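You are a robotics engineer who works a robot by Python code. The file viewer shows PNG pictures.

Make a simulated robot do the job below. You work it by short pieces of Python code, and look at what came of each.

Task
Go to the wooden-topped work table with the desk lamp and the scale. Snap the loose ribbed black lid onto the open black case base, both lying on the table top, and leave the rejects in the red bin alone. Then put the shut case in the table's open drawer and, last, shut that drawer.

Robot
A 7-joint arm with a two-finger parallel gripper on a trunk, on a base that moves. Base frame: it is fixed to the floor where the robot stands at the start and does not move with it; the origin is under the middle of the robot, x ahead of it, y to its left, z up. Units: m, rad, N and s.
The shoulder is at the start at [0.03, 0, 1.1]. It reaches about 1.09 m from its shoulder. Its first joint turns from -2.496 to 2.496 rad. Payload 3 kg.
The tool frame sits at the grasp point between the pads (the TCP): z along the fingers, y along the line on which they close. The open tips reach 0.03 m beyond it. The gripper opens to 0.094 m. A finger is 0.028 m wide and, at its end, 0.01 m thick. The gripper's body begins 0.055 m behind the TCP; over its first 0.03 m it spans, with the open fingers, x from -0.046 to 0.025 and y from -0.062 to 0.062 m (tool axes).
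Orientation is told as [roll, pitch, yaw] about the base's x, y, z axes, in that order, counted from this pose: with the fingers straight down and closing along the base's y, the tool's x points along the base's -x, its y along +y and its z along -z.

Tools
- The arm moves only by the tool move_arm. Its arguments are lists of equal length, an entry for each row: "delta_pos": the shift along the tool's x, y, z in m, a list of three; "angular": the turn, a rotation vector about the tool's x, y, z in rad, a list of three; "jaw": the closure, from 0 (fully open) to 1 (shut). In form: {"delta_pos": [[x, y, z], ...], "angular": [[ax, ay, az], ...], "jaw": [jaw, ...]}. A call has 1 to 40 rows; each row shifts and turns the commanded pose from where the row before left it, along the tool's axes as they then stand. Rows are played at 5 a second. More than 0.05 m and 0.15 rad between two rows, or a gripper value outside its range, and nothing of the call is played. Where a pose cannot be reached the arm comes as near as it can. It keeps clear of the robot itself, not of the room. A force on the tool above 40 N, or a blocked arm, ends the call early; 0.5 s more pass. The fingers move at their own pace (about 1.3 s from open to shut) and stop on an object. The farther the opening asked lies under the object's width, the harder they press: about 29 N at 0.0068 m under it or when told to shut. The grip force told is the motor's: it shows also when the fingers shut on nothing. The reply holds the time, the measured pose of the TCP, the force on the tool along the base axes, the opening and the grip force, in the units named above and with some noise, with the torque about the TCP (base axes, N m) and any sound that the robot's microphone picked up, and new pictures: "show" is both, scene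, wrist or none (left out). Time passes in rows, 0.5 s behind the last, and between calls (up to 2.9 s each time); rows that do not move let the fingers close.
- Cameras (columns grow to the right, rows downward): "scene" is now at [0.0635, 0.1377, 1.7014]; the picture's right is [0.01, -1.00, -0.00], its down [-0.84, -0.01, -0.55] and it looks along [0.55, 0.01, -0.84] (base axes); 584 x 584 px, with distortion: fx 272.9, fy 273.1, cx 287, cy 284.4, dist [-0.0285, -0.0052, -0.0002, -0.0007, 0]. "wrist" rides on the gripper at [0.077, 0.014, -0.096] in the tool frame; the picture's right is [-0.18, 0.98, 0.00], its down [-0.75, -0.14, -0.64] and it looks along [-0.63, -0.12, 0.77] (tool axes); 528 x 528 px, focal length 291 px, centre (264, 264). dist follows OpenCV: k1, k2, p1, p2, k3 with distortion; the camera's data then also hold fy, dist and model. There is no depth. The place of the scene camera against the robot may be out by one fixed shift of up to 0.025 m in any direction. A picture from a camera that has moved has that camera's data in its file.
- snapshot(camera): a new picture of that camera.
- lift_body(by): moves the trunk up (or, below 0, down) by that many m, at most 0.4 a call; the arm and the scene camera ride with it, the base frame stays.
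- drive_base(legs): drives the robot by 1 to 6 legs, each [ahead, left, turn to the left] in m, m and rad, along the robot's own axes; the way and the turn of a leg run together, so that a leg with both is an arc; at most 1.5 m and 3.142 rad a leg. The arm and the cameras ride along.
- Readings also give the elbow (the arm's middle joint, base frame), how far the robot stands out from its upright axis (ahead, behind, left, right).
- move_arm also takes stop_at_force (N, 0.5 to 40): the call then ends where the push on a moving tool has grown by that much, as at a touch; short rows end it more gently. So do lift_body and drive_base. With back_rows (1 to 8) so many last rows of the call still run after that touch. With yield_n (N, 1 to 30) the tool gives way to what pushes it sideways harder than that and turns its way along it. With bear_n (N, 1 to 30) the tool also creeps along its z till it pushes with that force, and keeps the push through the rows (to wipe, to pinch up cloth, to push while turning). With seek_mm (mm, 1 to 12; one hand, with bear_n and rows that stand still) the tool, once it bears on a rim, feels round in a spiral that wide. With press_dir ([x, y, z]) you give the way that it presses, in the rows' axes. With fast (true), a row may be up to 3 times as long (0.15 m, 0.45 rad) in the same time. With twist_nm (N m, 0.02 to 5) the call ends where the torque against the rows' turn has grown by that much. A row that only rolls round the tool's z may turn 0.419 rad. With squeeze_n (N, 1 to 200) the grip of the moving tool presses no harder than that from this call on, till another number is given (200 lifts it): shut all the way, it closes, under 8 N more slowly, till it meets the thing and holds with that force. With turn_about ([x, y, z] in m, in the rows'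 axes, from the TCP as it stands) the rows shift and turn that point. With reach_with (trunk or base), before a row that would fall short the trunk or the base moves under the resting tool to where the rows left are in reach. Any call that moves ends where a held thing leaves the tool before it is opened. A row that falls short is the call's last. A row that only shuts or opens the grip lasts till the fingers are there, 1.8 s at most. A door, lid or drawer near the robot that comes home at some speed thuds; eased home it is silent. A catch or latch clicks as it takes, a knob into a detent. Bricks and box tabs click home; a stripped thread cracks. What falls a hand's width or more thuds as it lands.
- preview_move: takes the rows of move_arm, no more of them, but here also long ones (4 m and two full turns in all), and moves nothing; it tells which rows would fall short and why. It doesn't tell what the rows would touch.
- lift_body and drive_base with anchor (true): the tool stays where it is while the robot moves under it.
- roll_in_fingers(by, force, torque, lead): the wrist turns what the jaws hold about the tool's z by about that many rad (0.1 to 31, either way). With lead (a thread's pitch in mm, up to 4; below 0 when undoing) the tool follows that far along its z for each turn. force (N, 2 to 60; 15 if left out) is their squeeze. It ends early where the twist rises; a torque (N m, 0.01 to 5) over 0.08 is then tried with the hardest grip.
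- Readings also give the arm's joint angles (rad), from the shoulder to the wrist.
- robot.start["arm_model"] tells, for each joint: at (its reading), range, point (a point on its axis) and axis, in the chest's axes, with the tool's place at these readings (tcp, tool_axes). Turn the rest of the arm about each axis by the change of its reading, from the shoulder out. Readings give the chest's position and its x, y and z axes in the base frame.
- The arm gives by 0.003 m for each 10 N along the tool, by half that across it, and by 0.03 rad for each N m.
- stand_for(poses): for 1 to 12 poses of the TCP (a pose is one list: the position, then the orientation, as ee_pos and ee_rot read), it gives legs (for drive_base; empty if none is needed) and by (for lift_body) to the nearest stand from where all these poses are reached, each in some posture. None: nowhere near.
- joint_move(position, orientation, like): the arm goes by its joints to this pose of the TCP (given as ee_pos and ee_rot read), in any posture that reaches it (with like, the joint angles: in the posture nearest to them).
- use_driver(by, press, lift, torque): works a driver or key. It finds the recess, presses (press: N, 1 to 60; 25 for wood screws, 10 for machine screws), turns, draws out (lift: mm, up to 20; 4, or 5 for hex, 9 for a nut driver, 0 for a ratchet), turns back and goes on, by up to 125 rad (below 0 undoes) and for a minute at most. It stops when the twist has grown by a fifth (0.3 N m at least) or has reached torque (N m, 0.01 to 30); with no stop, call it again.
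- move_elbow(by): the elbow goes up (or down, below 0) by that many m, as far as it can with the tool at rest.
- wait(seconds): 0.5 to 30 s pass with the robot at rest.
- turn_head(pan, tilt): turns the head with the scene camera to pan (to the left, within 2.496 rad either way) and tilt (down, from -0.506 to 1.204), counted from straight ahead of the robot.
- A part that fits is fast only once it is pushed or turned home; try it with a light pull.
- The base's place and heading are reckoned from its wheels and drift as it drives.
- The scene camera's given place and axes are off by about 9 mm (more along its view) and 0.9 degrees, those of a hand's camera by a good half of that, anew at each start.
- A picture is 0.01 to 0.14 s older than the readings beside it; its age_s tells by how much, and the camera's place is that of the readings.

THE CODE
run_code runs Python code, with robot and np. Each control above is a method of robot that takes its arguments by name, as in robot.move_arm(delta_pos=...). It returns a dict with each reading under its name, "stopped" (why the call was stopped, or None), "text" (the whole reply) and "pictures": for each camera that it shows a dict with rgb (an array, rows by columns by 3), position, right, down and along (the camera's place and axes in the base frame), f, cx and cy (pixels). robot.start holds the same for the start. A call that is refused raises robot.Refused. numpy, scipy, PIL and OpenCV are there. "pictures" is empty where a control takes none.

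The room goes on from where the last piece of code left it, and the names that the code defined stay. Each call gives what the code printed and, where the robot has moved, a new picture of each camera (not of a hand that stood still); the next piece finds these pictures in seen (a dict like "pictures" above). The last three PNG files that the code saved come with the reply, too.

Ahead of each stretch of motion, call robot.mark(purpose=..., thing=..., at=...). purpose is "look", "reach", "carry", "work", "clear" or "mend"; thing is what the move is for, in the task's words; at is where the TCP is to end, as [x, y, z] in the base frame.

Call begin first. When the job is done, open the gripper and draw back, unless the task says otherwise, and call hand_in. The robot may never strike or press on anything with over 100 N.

Request:
begin()

```text
The code runs in /workdir/runs/start0.
time_s: 0.0
ee_pos: [0.3487, -0.3738, 1.1052]
ee_rot: [0.001, 0.002, 0.001]
ft_force: [0.7, 0.0, 0.3]
torque: [0.04, 0.01, 0.04]
opening: 0.0937
grip_force: 0.0
joint angles: [0.801, 0.188, 0.082, 0.433, -0.185, 0.281, -0.766]
elbow: [0.2356, -0.2661, 1.5107]
trunk travel left (down, up): [-0.192, 0.198]
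robot x, y, heading: [0.0021, 0.0012, 0.006]
stands out: [0.416, 0.265, 0.235, 0.442]
chest position: [0.0015, -0.0024, 1.1854]
chest axes: [[1.0, 0.0, -0.0016], [0.0, 1.0, 0.0018], [0.0016, -0.0018, 1.0]]
head pan, tilt: [0.01, 0.991]
at 0 s; pictures: scene, wrist
```

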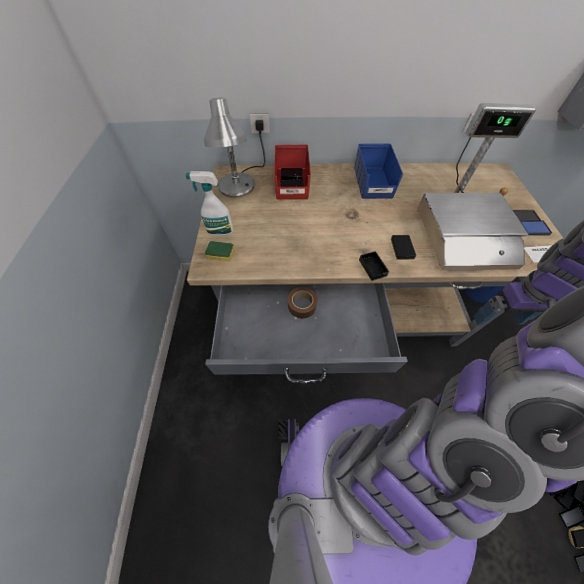

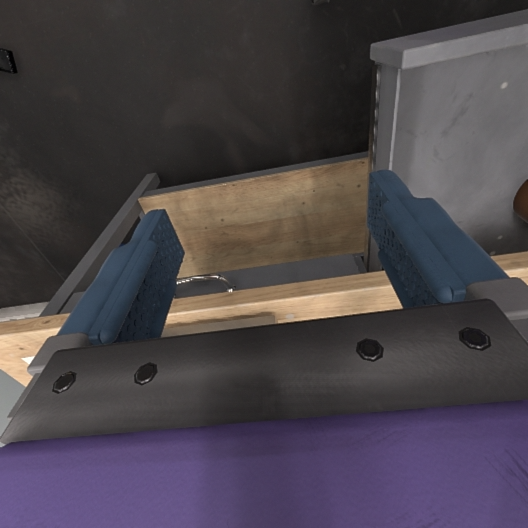

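```python
import numpy as np, cv2
from PIL import Image
s=robot.start
for k,v in s.items():
    if k not in('pictures','text'): print(k,v)
for c,p in s['pictures'].items():
    print(c,{k:v for k,v in p.items() if k!='rgb'})
def crop(rgb,box,sc,name):
    im=Image.fromarray(rgb).crop(box)
    im=im.resize((im.width*sc,im.height*sc),Image.BICUBIC); im.save(name)
crop(s['pictures']['scene']['rgb'],(340,215,440,295),10,'a.png')
crop(s['pictures']['scene']['rgb'],(170,80,584,400),3,'b.png')
```

```text
stopped None
time_s 0.0
ee_pos [0.3487, -0.3738, 1.1052]
ee_rot [0.001, 0.002, 0.001]
ft_force [0.7, 0.0, 0.3]
torque [0.04, 0.01, 0.04]
opening 0.0937
grip_force 0.0
joint angles [0.801, 0.188, 0.082, 0.433, -0.185, 0.281, -0.766]
elbow [0.2356, -0.2661, 1.5107]
trunk travel left (down, up) [-0.192, 0.198]
robot x, y, heading [0.0021, 0.0012, 0.006]
stands out [0.416, 0.265, 0.235, 0.442]
chest position [0.0015, -0.0024, 1.1854]
chest axes [[1.0, 0.0, -0.0016], [0.0, 1.0, 0.0018], [0.0016, -0.0018, 1.0]]
head pan, tilt [0.01, 0.991]
arm_model {'at': [0.80128, 0.18919, 0.08168, 0.43302, -0.18448, 0.28117, -0.76655], 'range': [[-2.46091, 2.46091], [-0.41888, 0.64577], [-0.62832, 0.62832], [-0.29671, 0.64577], [-2.86234, 2.86234], [-0.68068, 0.68068], [-3.00197, 3.00197]], 'point': [[0.0283, 0.002, -0.0841], [0.0544, -0.0249, 0.1313], [0.1011, -0.0811, 0.2463], [0.2354, -0.2647, 0.3284], [0.2722, -0.3001, 0.2833], [0.3451, -0.3704, 0.12], [0.3453, -0.3706, 0.06]], 'axis': [[0.0016, -0.0018, -1.0], [2.1548, 2.0873, -0.0005], [1.175, -1.2133, -1.0711], [3.0773, 2.4958, 0.5488], [0.5397, -0.5198, -0.6622], [2.0807, 2.1612, -0.0008], [0.0022, -0.0025, -1.0]], 'slides': [False, False, False, False, False, False, False], 'tcp': [0.3455, -0.3709, -0.075], 'tool_axes': [[-1.0, -0.0001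, -0.0022], [-0.0001, 1.0, -0.0025], [0.0022, -0.0025, -1.0]]}
scene {'position': array([0.0635, 0.1377, 1.7014]), 'right': array([ 0.01  , -0.9999, -0.0019]), 'down': array([-0.8379, -0.0074, -0.5457]), 'along': array([ 0.5457,  0.007 , -0.838 ]), 'f': 272.9, 'cx': 287.0, 'cy': 284.4, 'fy': 273.1, 'dist': array([-0.0285, -0.0052, -0.0002, -0.0007,  0.    ]), 'model': 'radial', 'age_s': 0.033}
wrist {'position': array([ 0.2719, -0.361 ,  1.2023]), 'right': array([0.1847, 0.9828, 0.    ]), 'down': array([ 0.7544, -0.1418,  0.6409]), 'along': array([ 0.6299, -0.1183, -0.7676]), 'f': 291.3, 'cx': 264.0, 'cy': 264.0, 'age_s': 0.029}
at 0 s; pictures: a.png, b.png
```

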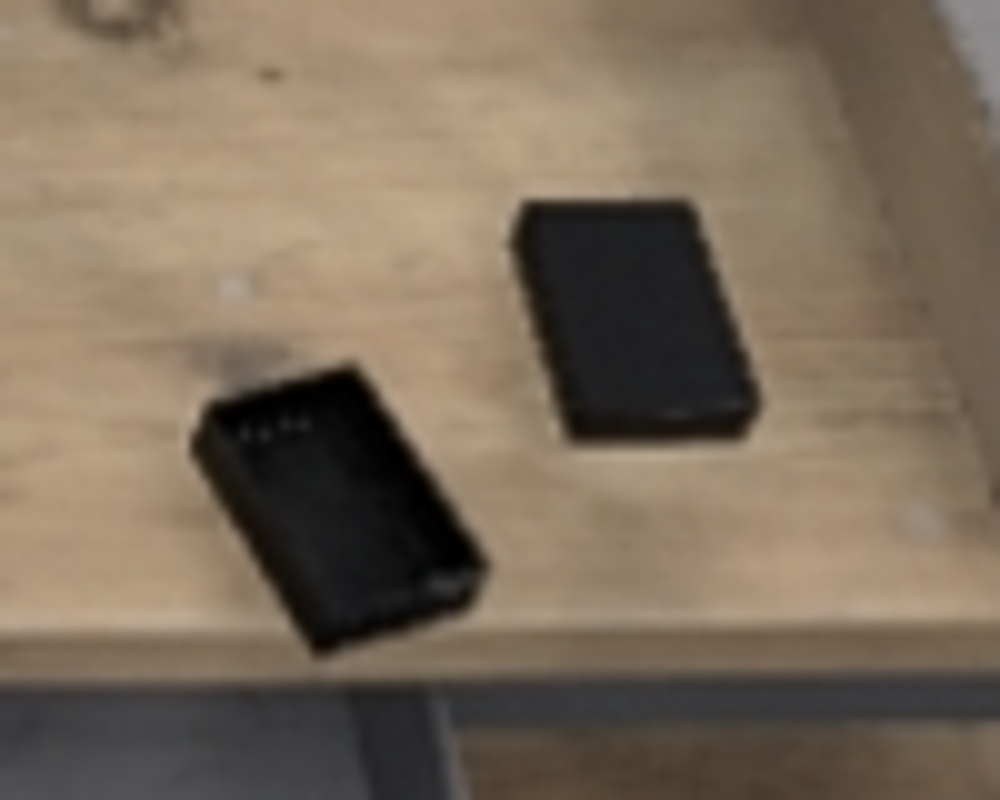

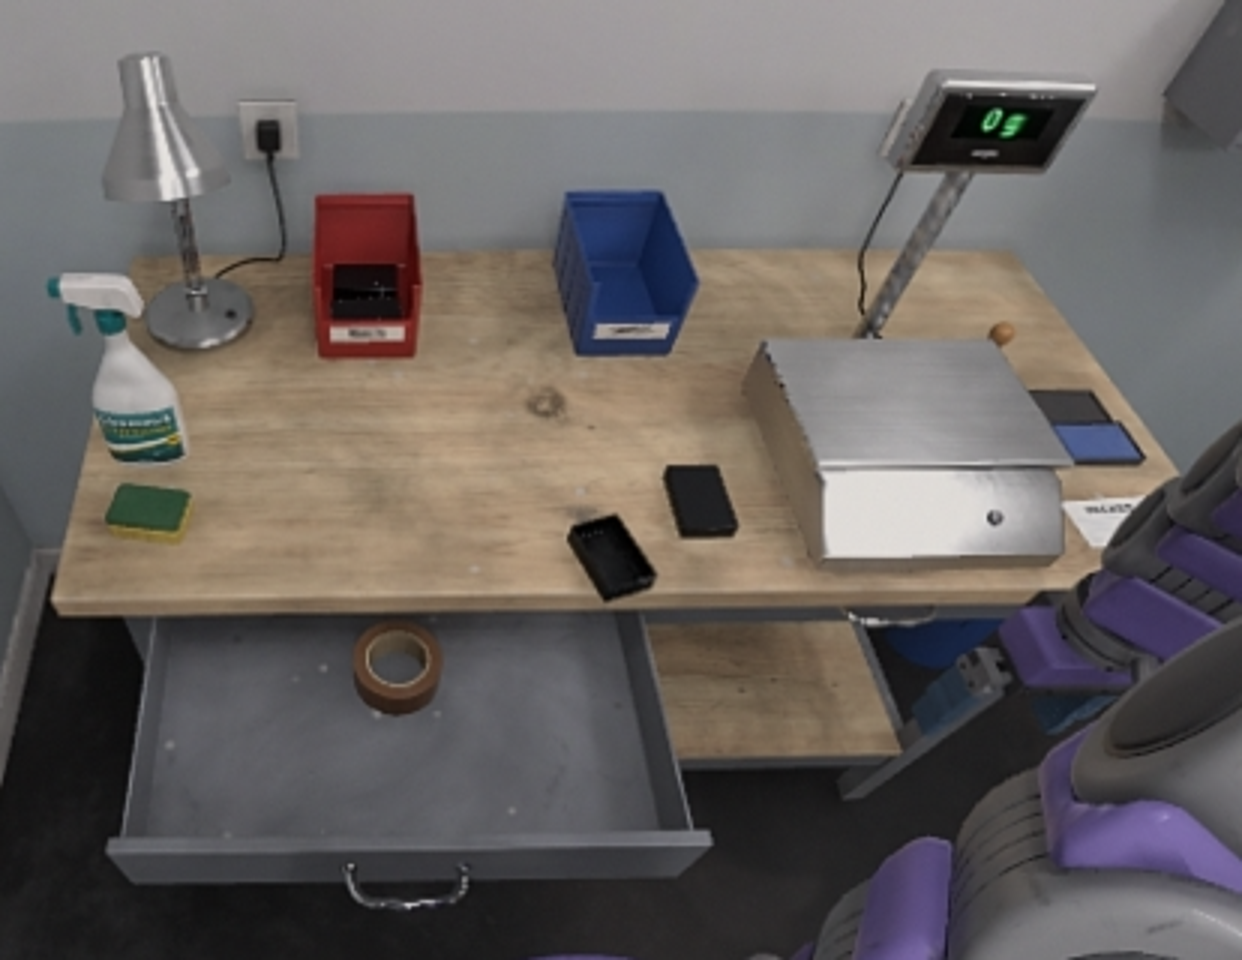

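```python
from scipy.spatial.transform import Rotation as Rot
def snap(cam,n=6):
    ims=[];ps=[]
    for i in range(n):
        r=robot.snapshot(camera=cam); p=r['pictures'][cam]; ims.append(p['rgb'].astype(float)); ps.append(p)
    q=dict(p); q['rgbf']=np.mean(ims,0); q['rgb']=np.clip(q['rgbf']+.5,0,255).astype(np.uint8)
    for k in('position','right','down','along'): q[k]=np.mean([x[k] for x in ps],0)
    return q
def KD(p):
    return np.array([[p['f'],0,p['cx']],[0,p.get('fy',p['f']),p['cy']],[0,0,1.]]), np.array(p.get('dist',np.zeros(5)),float)
def Rc(p): return np.array([p['right'],p['down'],p['along']],float).T
def ray(p,u,v):
    K,D=KD(p); x=cv2.undistortPoints(np.array([[[u,v]]],float),K,D)[0,0]
    d=Rc(p)@np.array([x[0],x[1],1]); return np.array(p['position']),d/np.linalg.norm(d)
def onz(p,u,v,z):
    o,d=ray(p,u,v); return o+d*(z-o[2])/d[2]
def proj(p,X):
    X=np.atleast_2d(X).astype(float); K,D=KD(p); c=(X-p['position'])@Rc(p)
    return cv2.projectPoints(c,np.zeros(3),np.zeros(3),K,D)[0][:,0]
def tri(obs):
    A=np.zeros((3,3));b=np.zeros(3);rs=[ray(*o) for o in obs]
    for o,d in rs:
        M=np.eye(3)-np.outer(d,d);A+=M;b+=M@o
    X=np.linalg.solve(A,b); return X,[np.linalg.norm(np.cross(X-o,d)) for o,d in rs]
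def crop(p,box,sc,name,g=1.0):
    rgb=p.get('rgbf',p['rgb']).astype(float)
    a=np.clip(255*(rgb/255)**g,0,255).astype(np.uint8)
    im=Image.fromarray(a).crop(box)
    im=im.resize((im.width*sc,im.height*sc),Image.BICUBIC); im.save(name)
S0=snap('scene');W0=snap('wrist')
print({k:v for k,v in S0.items() if 'rgb' not in k})
crop(S0,(350,225,430,290),14,'a.png',0.55)
crop(W0,(0,0,528,400),2,'b.png',0.8)
crop(S0,(370,270,500,390),8,'c.png',0.8)
```

```text
{'position': array([0.0635, 0.1377, 1.7014]), 'right': array([ 0.01  , -0.9999, -0.0019]), 'down': array([-0.8379, -0.0074, -0.5457]), 'along': array([ 0.5457,  0.007 , -0.838 ]), 'f': 272.9, 'cx': 287.0, 'cy': 284.4, 'fy': 273.1, 'dist': array([-0.0285, -0.0052, -0.0002, -0.0007,  0.    ]), 'model': 'radial', 'age_s': 0.033}
at 0 s; pictures: a.png, b.png, c.png
```

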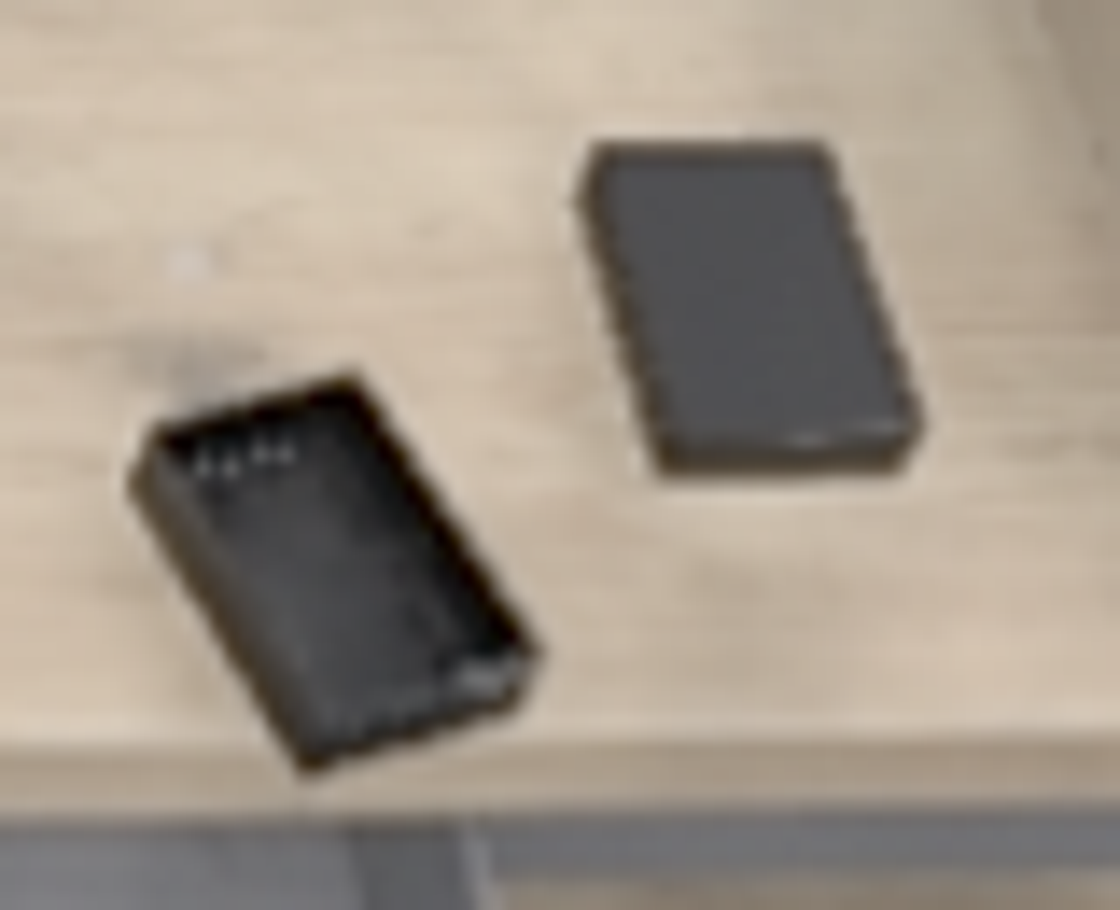

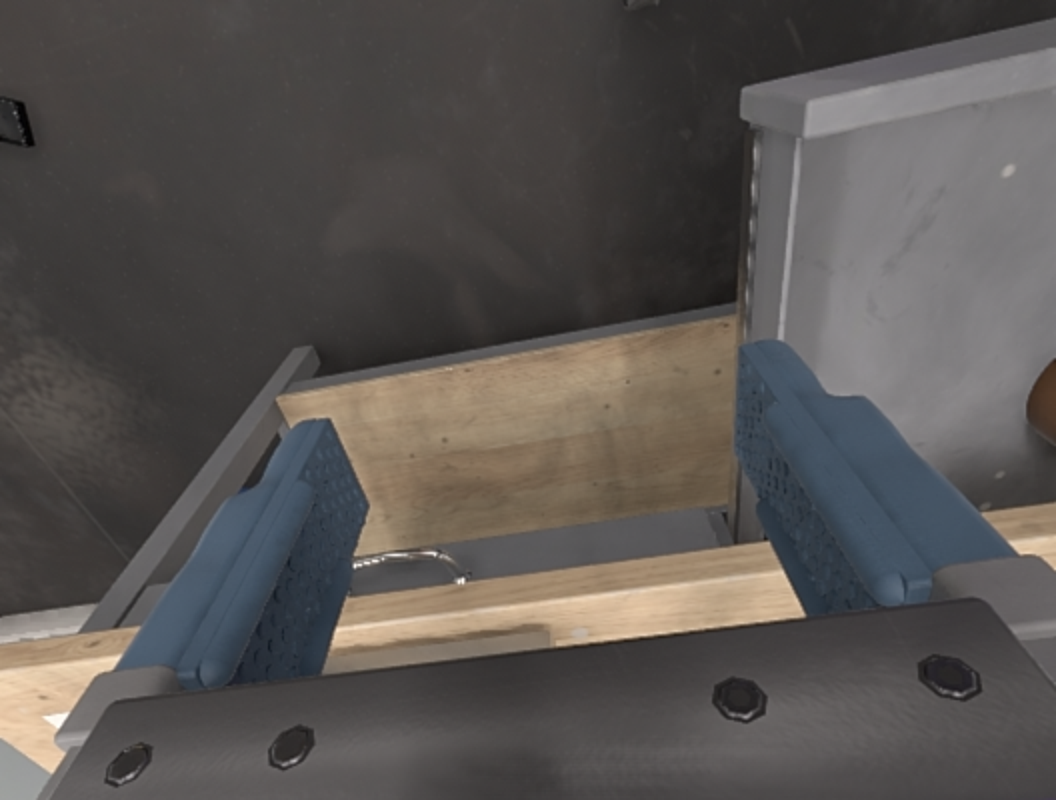

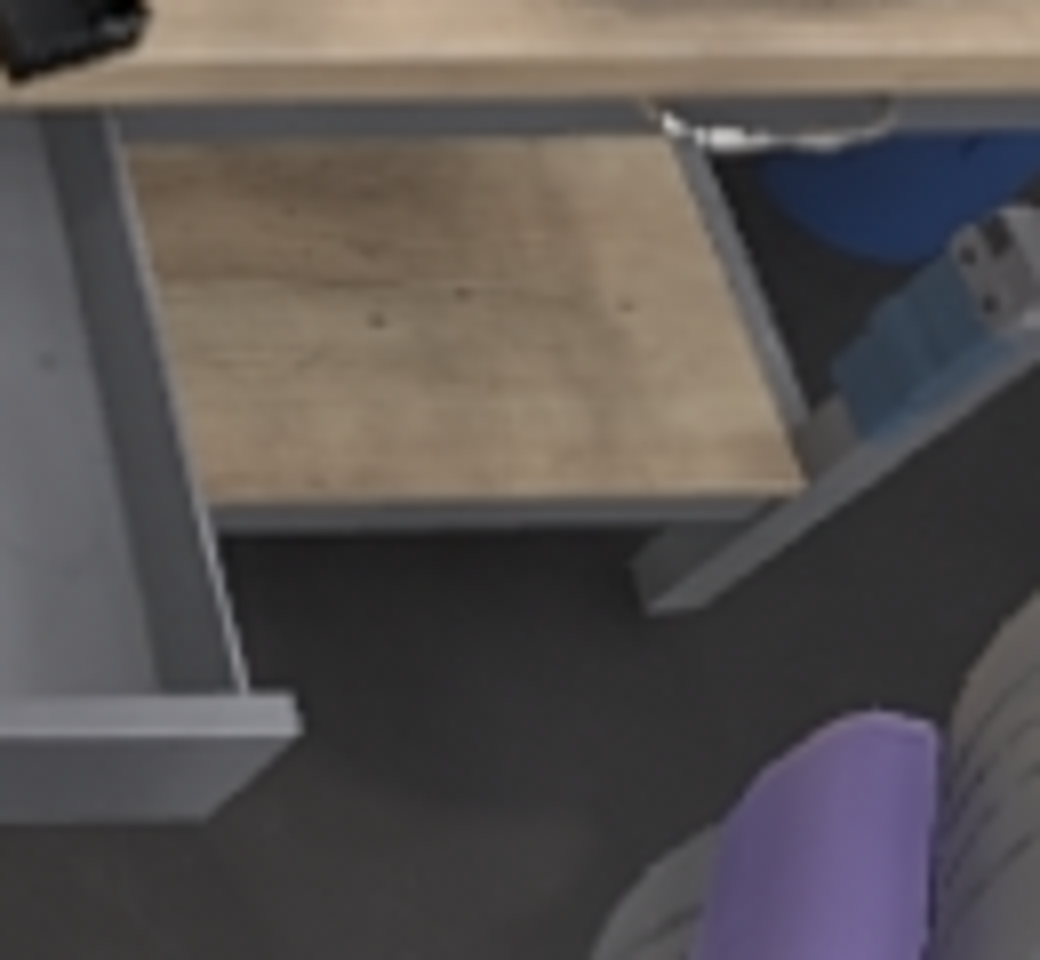

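```python
h=-.5
pts={'dr top out':((370+302/8,270+733/8),(402.5,50.5)),'dr top in':((370+293/8,270+694/8),(401.5,68.5)),'dr bot':((370+205/8,270+820/8),(371,44)),
'table spot':((432.5,267),(290,317)),'floor spot':((170+512/3,80+811/3),(504,85.5)),'shelf knot':((370+378/8,270+320/8),(628/2,382/2)),'leg':((370+650/8,270+613/8),(314/2,346/2))}
for k,(a,b) in pts.items():
    print(k,*tri([(S0,a[0]+h,a[1]+h),(W0,b[0]+h,b[1]+h)]))
```

```text
dr top out [ 0.32223699 -0.2350313   0.86111897] [np.float64(0.005479936059497237), np.float64(0.00547993605949712)]
dr top in [ 0.3372023  -0.23453009  0.86157558] [np.float64(0.005883314826461002), np.float64(0.005883314826460975)]
dr bot [ 0.32121854 -0.23378313  0.74867526] [np.float64(0.003659730809445132), np.float64(0.003659730809445236)]
table spot [ 0.67308843 -0.39464848  0.87965969] [np.float64(0.01013997660985755), np.float64(0.010139976609857541)]
floor spot [ 0.40245928 -0.05096206  0.74058497] [np.float64(0.003945047182549942), np.float64(0.0039450471825499284)]
shelf knot [ 0.49789082 -0.32411859  0.82150347] [np.float64(0.029470993033483807), np.float64(0.029470993033483925)]
leg [ 0.63418862 -0.83519898  0.14762807] [np.float64(0.008527601450173549), np.float64(0.008527601450173325)]
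at 0 s; pictures: none, as the robot has not moved
```

```python
def c2(x,y): return 350+x/14-.5,225+y/14-.5
lid=[(595,143),(828,141),(925,425),(680,440)]
bas=[(150,430),(355,370),(545,655),(315,745)]
for zt in(0.87,0.90):
  for n,P,hh in(('lid',lid,.015),('base',bas,.025)):
    X=np.array([onz(S0,*c2(*q),zt+hh) for q in P]);print(n,zt,X.round(3).tolist(),X.mean(0).round(3),[round(np.linalg.norm(X[i]-X[(i+1)%4]),4) for i in range(4)])
  print('edge',onz(S0,188,280,zt),onz(S0,430,277,zt))
  print('scale',onz(S0,443,268,zt),onz(S0,418,210,zt),onz(S0,442,235,zt+.1))
print(onz(S0,206,364,.86),onz(S0,407,361,.86),onz(S0,305,381,.81),onz(S0,302,299,.79))
print(robot.stand_for(poses=[[.72,-.29,.92,0,0,0],[.65,-.17,.93,0,0,.3],[.45,-.1,.78,0,0,0]]))
```

```text
lid 0.87 [[0.84, -0.281, 0.885], [0.842, -0.35, 0.885], [0.736, -0.352, 0.885], [0.73, -0.282, 0.885]] [ 0.787 -0.316  0.885] [np.float64(0.0689), np.float64(0.1063), np.float64(0.0699), np.float64(0.1106)]
base 0.87 [[0.723, -0.132, 0.895], [0.745, -0.192, 0.895], [0.649, -0.226, 0.895], [0.62, -0.161, 0.895]] [ 0.684 -0.178  0.895] [np.float64(0.0634), np.float64(0.1018), np.float64(0.0712), np.float64(0.1071)]
edge [0.6210275 0.5099799 0.87     ] [ 0.64243018 -0.38869024  0.87      ]
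scale [ 0.68478239 -0.4510218   0.87      ] [ 1.00625449 -0.43682222  0.87      ] [ 0.76078374 -0.42288877  0.97      ]
lid 0.9 [[0.812, -0.265, 0.915], [0.813, -0.332, 0.915], [0.711, -0.334, 0.915], [0.705, -0.266, 0.915]] [ 0.76  -0.299  0.915] [np.float64(0.0664), np.float64(0.1023), np.float64(0.0674), np.float64(0.1065)]
base 0.9 [[0.699, -0.122, 0.925], [0.72, -0.18, 0.925], [0.627, -0.212, 0.925], [0.599, -0.15, 0.925]] [ 0.661 -0.166  0.925] [np.float64(0.061), np.float64(0.098), np.float64(0.0686), np.float64(0.1031)]
edge [0.60090984 0.49654665 0.9       ] [ 0.62154023 -0.36969613  0.9       ]
scale [ 0.66236421 -0.42977853  0.9       ] [ 0.9722364  -0.41609132  0.9       ] [ 0.7321831  -0.39989498  1.        ]
[0.31431437 0.39328416 0.86      ] [ 0.32856976 -0.23413562  0.86      ] [0.27837863 0.08419641 0.81      ] [0.59044806 0.08686532 0.79      ]
{'stopped': None, 'text': 'legs: [[0.075, 0.0, 0.0]]\nby: 0.0', 'legs': [[0.075, 0.0, 0.0]], 'by': 0.0, 'pictures': {}}
at 0 s; pictures: scene, wrist
```

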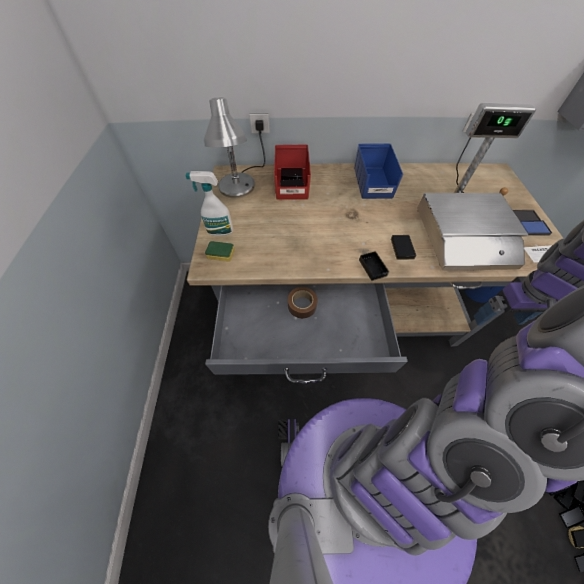

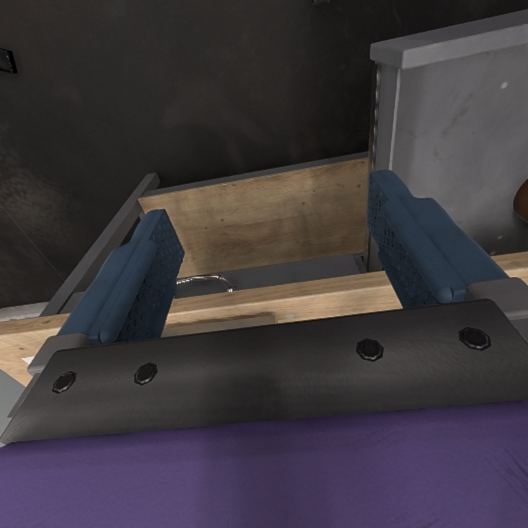

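```python
R0=np.diag([-1.,1,-1])
def RT(rpy): return Rot.from_euler('xyz',rpy).as_matrix()@R0
def prev(p0,r0,p1,r1,jaw=0):
    Ra,Rb=RT(r0),RT(r1)
    return robot.preview_move(delta_pos=[(Ra.T@(np.array(p1)-p0)).tolist()],angular=[Rot.from_matrix(Ra.T@Rb).as_rotvec().tolist()],jaw=[jaw])['text']
p0=np.array(s['ee_pos']);r0=s['ee_rot']
for P in ([.76,-.30,.92,0,0,0],[.76,-.30,1.02,0,0,0],[.66,-.166,.94,0,0,.3],[.45,-.1,.78,0,0,0],[.45,-.1,1.0,0,0,0],[.30,-.1,.84,0,0,0],[.6,-.1,.84,0,0,0]):
    print(P,robot.stand_for(poses=[P])['text'].replace('\n',' '),'|',prev(p0,r0,P[:3],P[3:]))
for z in(.3,.6,.9,1.0,1.1):
    print(z,[onz(S0,*q,z).round(3).tolist() for q in((360,398),(310,420),(283,465),(278,500),(475,560),(410,410))])
crop(S0,(230,350,584,584),3,'a.png',0.7)
```

```text
[0.76, -0.3, 0.92, 0, 0, 0] legs: [[0.075, -0.075, 0.0]] by: 0.0 | would fall short: row 1 (row 1: the arm can't take that pose from this posture; short by 0.073 m and 0.0 rad; no clear posture reaches the last pose from here; it does with the base 0.1 m ahead and 0.0 to the left; it does with the tool turned by [0.0, -0.524, 0.0] rad about the base axes; with reach_with the robot looks for a place from which the rows are in reach)
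[0.76, -0.3, 1.02, 0, 0, 0] legs: [[0.075, -0.075, 0.0]] by: 0.0 | would fall short: row 1 (row 1: the arm can't take that pose from this posture; short by 0.07 m and 0.0 rad; no clear posture reaches the last pose from here; it does with the base 0.1 m ahead and 0.0 to the left; it does with the tool turned by [0.0, -0.262, 0.0] rad about the base axes; with reach_with the robot looks for a place from which the rows are in reach)
[0.66, -0.166, 0.94, 0, 0, 0.3] legs: [] by: 0.0 | every row is in reach
[0.45, -0.1, 0.78, 0, 0, 0] legs: [] by: 0.0 | every row is in reach
[0.45, -0.1, 1.0, 0, 0, 0] legs: [] by: 0.0 | every row is in reach
[0.3, -0.1, 0.84, 0, 0, 0] legs: [] by: 0.0 | every row is in reach
[0.6, -0.1, 0.84, 0, 0, 0] legs: [] by: 0.0 | every row is in reach
0.3 [[0.322, -0.211, 0.3], [0.224, 0.035, 0.3], [0.044, 0.157, 0.3], [-0.08, 0.175, 0.3], [-0.282, -0.587, 0.3], [0.268, -0.444, 0.3]]
0.6 [[0.267, -0.137, 0.6], [0.189, 0.057, 0.6], [0.048, 0.153, 0.6], [-0.049, 0.167, 0.6], [-0.208, -0.432, 0.6], [0.224, -0.319, 0.6]]
0.9 [[0.211, -0.062, 0.9], [0.155, 0.079, 0.9], [0.052, 0.149, 0.9], [-0.018, 0.159, 0.9], [-0.134, -0.277, 0.9], [0.18, -0.195, 0.9]]
1.0 [[0.193, -0.037, 1.0], [0.144, 0.086, 1.0], [0.054, 0.147, 1.0], [-0.008, 0.156, 1.0], [-0.109, -0.225, 1.0], [0.166, -0.153, 1.0]]
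1.1 [[0.175, -0.012, 1.1], [0.132, 0.093, 1.1], [0.055, 0.146, 1.1], [0.002, 0.154, 1.1], [-0.085, -0.173, 1.1], [0.151, -0.112, 1.1]]
at 0 s; pictures: scene, wrist, a.png
```

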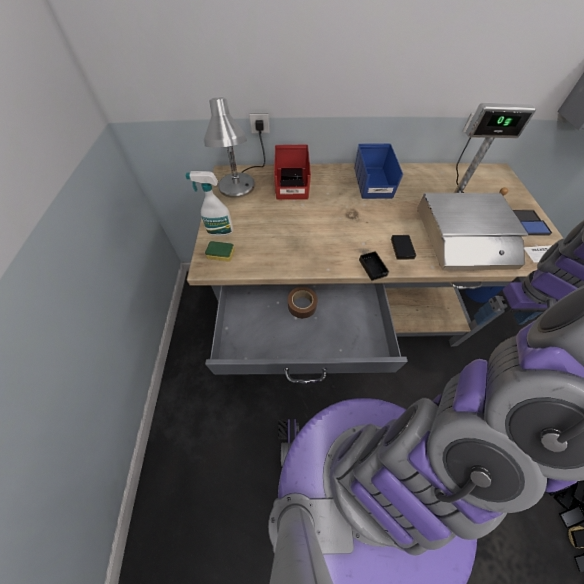

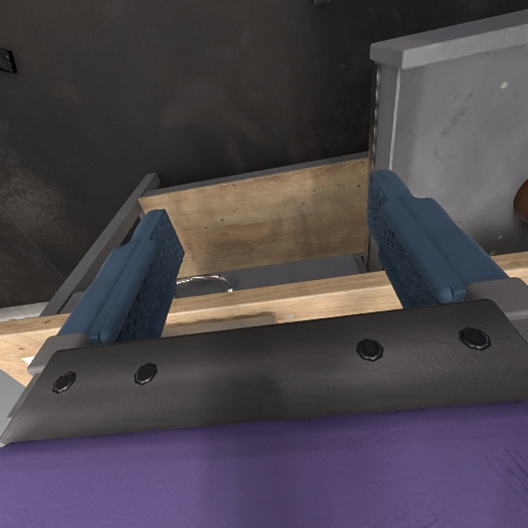

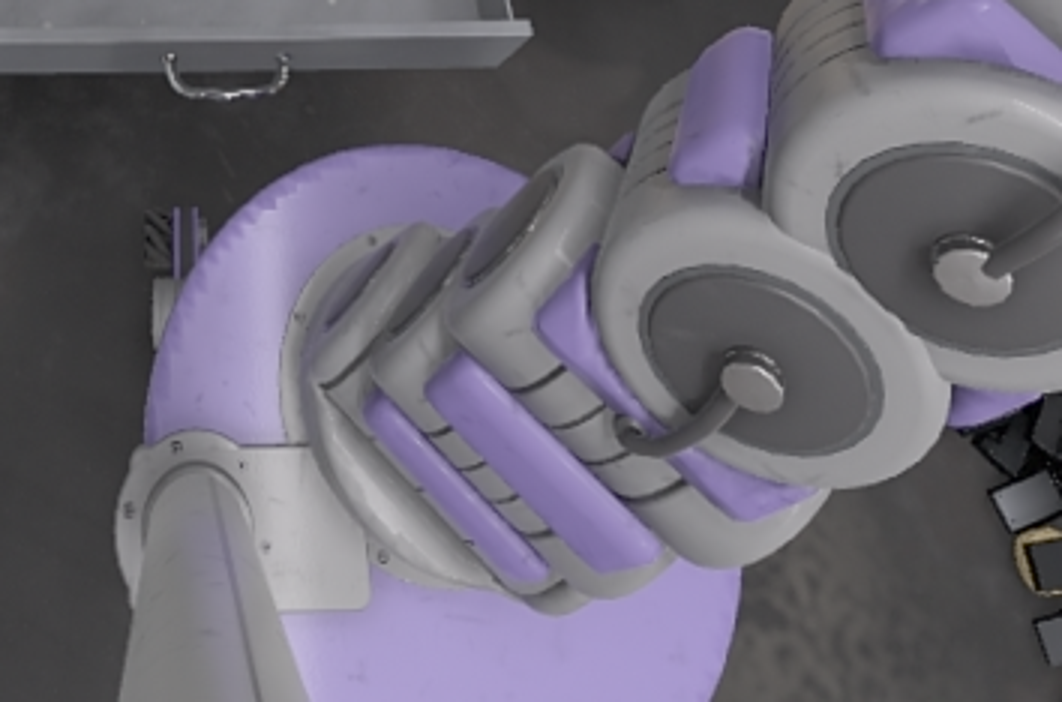

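```python
for z in(0,.4,.8): print(z,onz(S0,560,500,z).round(2),onz(S0,575,560,z).round(2),onz(W0,8,60,z).round(2))
robot.mark(purpose='look',thing='floor to the right of the work table',at=list(s['ee_pos']))
r=robot.turn_head(pan=-1.2,tilt=1.0)
print(r['text'])
crop(r['pictures']['scene'],(0,0,584,584),2,'a.png',.7)
```

```text
0 [-0.14 -1.27  0.  ] [-0.4  -1.26  0.  ] [ 0.21 -1.23  0.  ]
0.4 [-0.09 -0.94  0.4 ] [-0.29 -0.93  0.4 ] [ 0.23 -0.94  0.4 ]
0.8 [-0.05 -0.61  0.8 ] [-0.18 -0.6   0.8 ] [ 0.25 -0.65  0.8 ]
time_s: 1.8
ee_pos: [0.3487, -0.3737, 1.105]
ee_rot: [0.001, 0.002, 0.001]
ft_force: [0.6, -0.1, 0.3]
torque: [0.01, 0.01, 0.01]
opening: 0.0937
grip_force: 0.1
joint angles: [0.801, 0.19, 0.082, 0.433, -0.185, 0.281, -0.766]
elbow: [0.2381, -0.2681, 1.5133]
trunk travel left (down, up): [-0.192, 0.198]
robot x, y, heading: [0.0021, 0.0012, 0.006]
stands out: [0.416, 0.265, 0.235, 0.442]
chest position: [0.0015, -0.0024, 1.1854]
chest axes: [[1.0, 0.0, -0.0015], [0.0, 1.0, 0.0019], [0.0015, -0.0019, 1.0]]
head pan, tilt: [-1.201, 0.998]
at 2 s; pictures: scene, wrist, a.png
```

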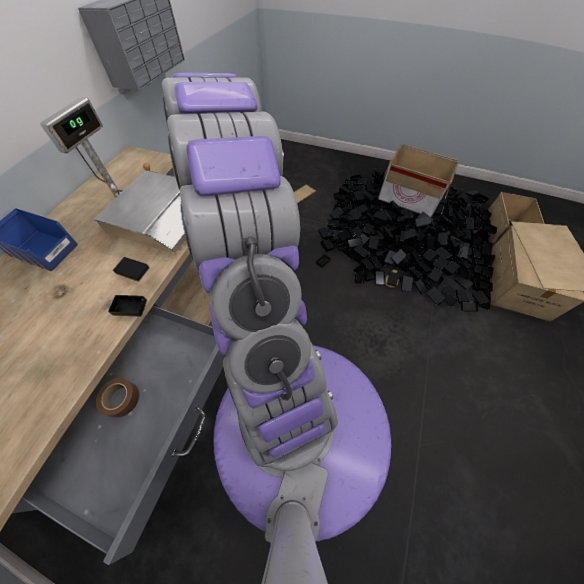

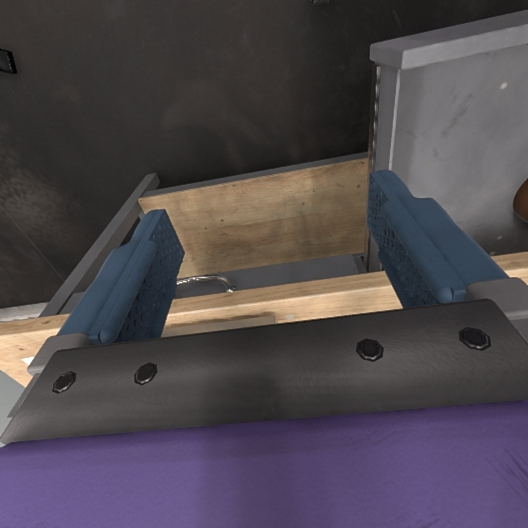

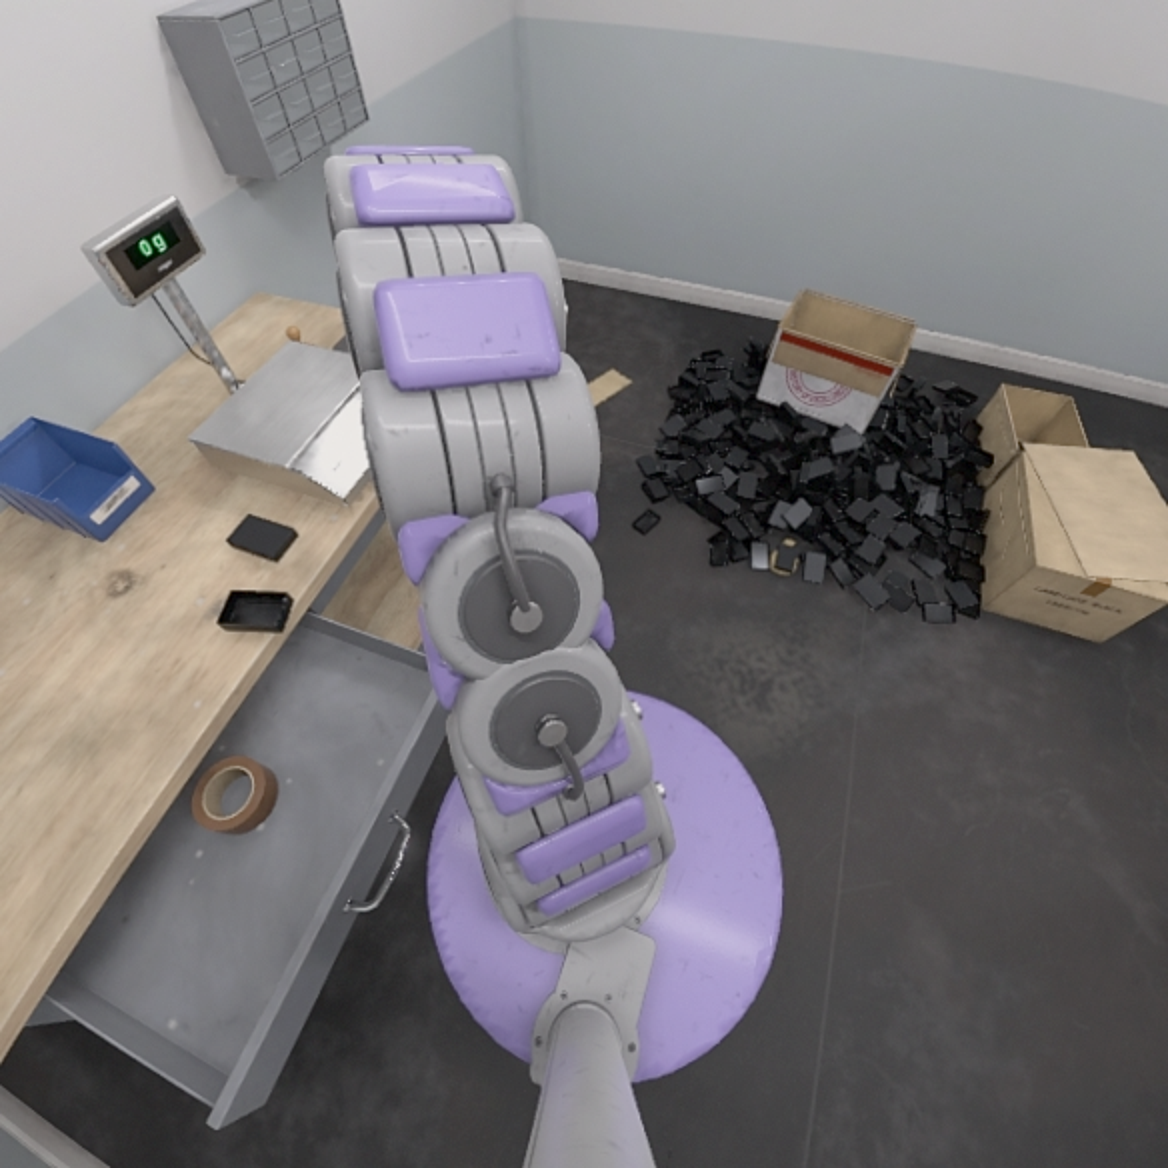

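```python
S1=seen['scene']
E=[(428,870),(450,975),(530,1060),(660,1078),(745,1020),(782,880),(740,760),(660,700)]
for z in(.8,.9,1.0,1.05,1.1):
    X=np.array([onz(S1,u/2,v/2,z) for u,v in E]);A=np.c_[2*X[:,:2],np.ones(len(X))];c=np.linalg.lstsq(A,(X[:,:2]**2).sum(1),rcond=None)[0];print(z,c[:2].round(3),np.sqrt(c[2]+c[0]**2+c[1]**2).round(3))
poses={'lid':[.785,-.31,.90,0,0,0],'lidup':[.785,-.31,1.02,0,0,0],'base':[.66,-.166,.93,0,0,.3],'put':[.46,-.08,.78,0,0,0],'put3':[.46,-.08,.78,0,0,.3],'putup':[.46,-.08,.98,0,0,.3],
'h0':[.25,.08,.82,0,0,0],'h0t':[.28,-.05,.81,0,-.5,0],'h1':[.62,.08,.81,0,-.6,0],'h1b':[.64,-.05,.81,0,-.8,0]}
for b in([.07,-.15],[.07,-.2],[.07,-.25],[.08,-.3]):
    print(b,{k:(lambda r:(r['legs'],r['by']))(robot.stand_for(poses=[[P[0]-b[0],P[1]-b[1]]+P[2:]])) for k,P in poses.items()})
```

```text
0.8 [-0.013 -0.033] 0.259
0.9 [-0.011 -0.023] 0.23
1.0 [-0.009 -0.014] 0.202
1.05 [-0.008 -0.009] 0.187
1.1 [-0.007 -0.004] 0.173
[0.07, -0.15] {'lid': ([], 0.0), 'lidup': ([], 0.0), 'base': ([], 0.0), 'put': ([], 0.0), 'put3': ([], 0.0), 'putup': ([], 0.0), 'h0': ([], 0.0), 'h0t': ([[0.0, -0.15, 0.0]], 0.0), 'h1': ([], 0.0), 'h1b': ([], 0.0)}
[0.07, -0.2] {'lid': ([], 0.0), 'lidup': ([], 0.0), 'base': ([], 0.0), 'put': ([], 0.0), 'put3': ([], 0.0), 'putup': ([], 0.0), 'h0': ([], 0.0), 'h0t': ([[-0.075, -0.075, 0.0]], 0.0), 'h1': ([], 0.0), 'h1b': ([], 0.0)}
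[0.07, -0.25] {'lid': ([], 0.0), 'lidup': ([], 0.0), 'base': ([], 0.0), 'put': ([], 0.0), 'put3': ([], 0.0), 'putup': ([], 0.0), 'h0': ([], 0.0), 'h0t': ([], 0.1), 'h1': ([], 0.0), 'h1b': ([], 0.0)}
[0.08, -0.3] {'lid': ([], 0.0), 'lidup': ([], 0.0), 'base': ([], 0.0), 'put': ([], 0.0), 'put3': ([], 0.0), 'putup': ([], 0.0), 'h0': ([], 0.0), 'h0t': ([], 0.1), 'h1': ([], 0.0), 'h1b': ([], 0.0)}
at 2 s; pictures: scene, wrist
```

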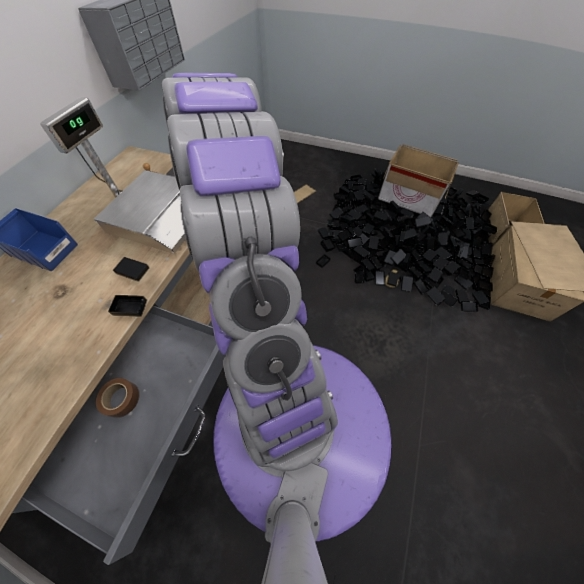

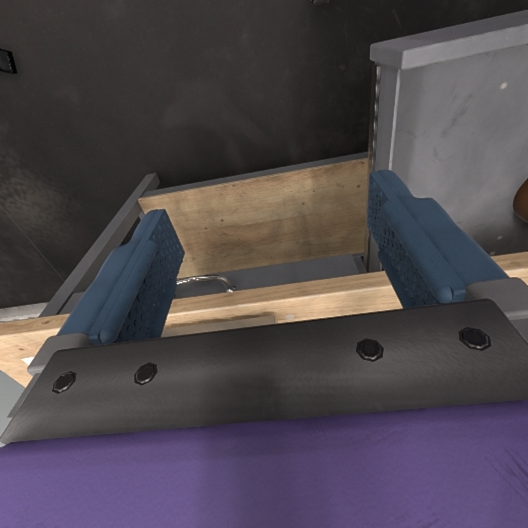

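```python
robot.mark(purpose='reach',thing='ribbed black lid',at=[0.424,-0.624,1.105])
robot.turn_head(pan=0.1,tilt=0.99)
r=robot.drive_base(legs=[[0.073,-0.25,0.0]])
print(r['text'])
S2=snap('scene');W2=snap('wrist')
print({k:v for k,v in S2.items() if 'rgb' not in k})
```

```text
time_s: 6.2
ee_pos: [0.4191, -0.6353, 1.1057]
ee_rot: [0.002, 0.002, -0.006]
ft_force: [0.4, 0.8, 0.7]
torque: [0.01, -0.02, 0.0]
opening: 0.0937
grip_force: 0.1
joint angles: [0.801, 0.19, 0.082, 0.433, -0.185, 0.283, -0.766]
elbow: [0.3083, -0.5267, 1.5126]
trunk travel left (down, up): [-0.192, 0.198]
robot x, y, heading: [0.0729, -0.2578, -0.011]
stands out: [0.416, 0.283, 0.262, 0.442]
chest position: [0.0745, -0.2608, 1.1853]
chest axes: [[1.0, -0.0074, -0.0016], [0.0074, 1.0, 0.002], [0.0016, -0.002, 1.0]]
head pan, tilt: [0.099, 0.988]
{'position': array([ 0.1374, -0.1128,  1.7018]), 'right': array([ 0.0923, -0.9957, -0.0022]), 'down': array([-0.8325, -0.0759, -0.5489]), 'along': array([ 0.5464,  0.0524, -0.8359]), 'f': 272.9, 'cx': 287.0, 'cy': 284.4, 'fy': 273.1, 'dist': array([-0.0285, -0.0052, -0.0002, -0.0007,  0.    ]), 'model': 'radial', 'age_s': 0.032}
at 6 s; pictures: scene, wrist
```

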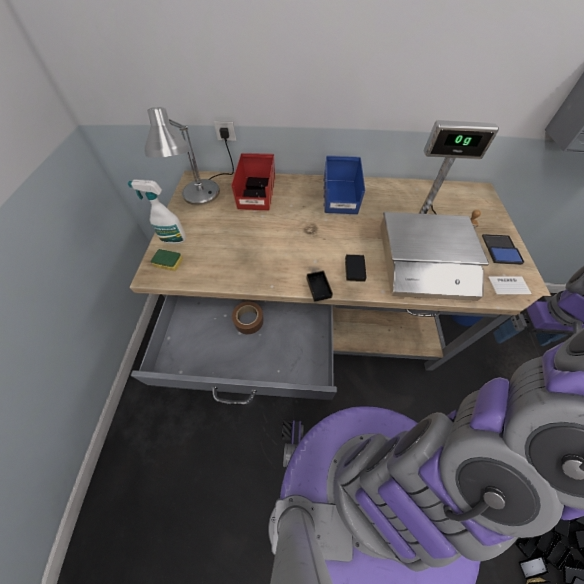

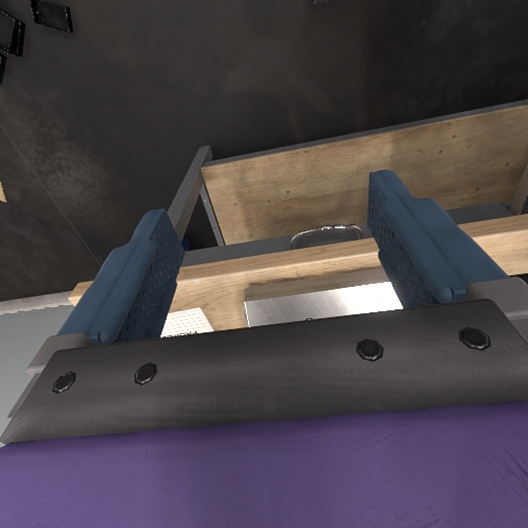

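```python
crop(S2,(295,243,375,308),14,'a.png',0.55)
crop(S2,(370,200,560,380),6,'b.png',0.8)
crop(W2,(0,130,528,360),3,'c.png',0.9)
```

```text
at 6 s; pictures: a.png, b.png, c.png
```

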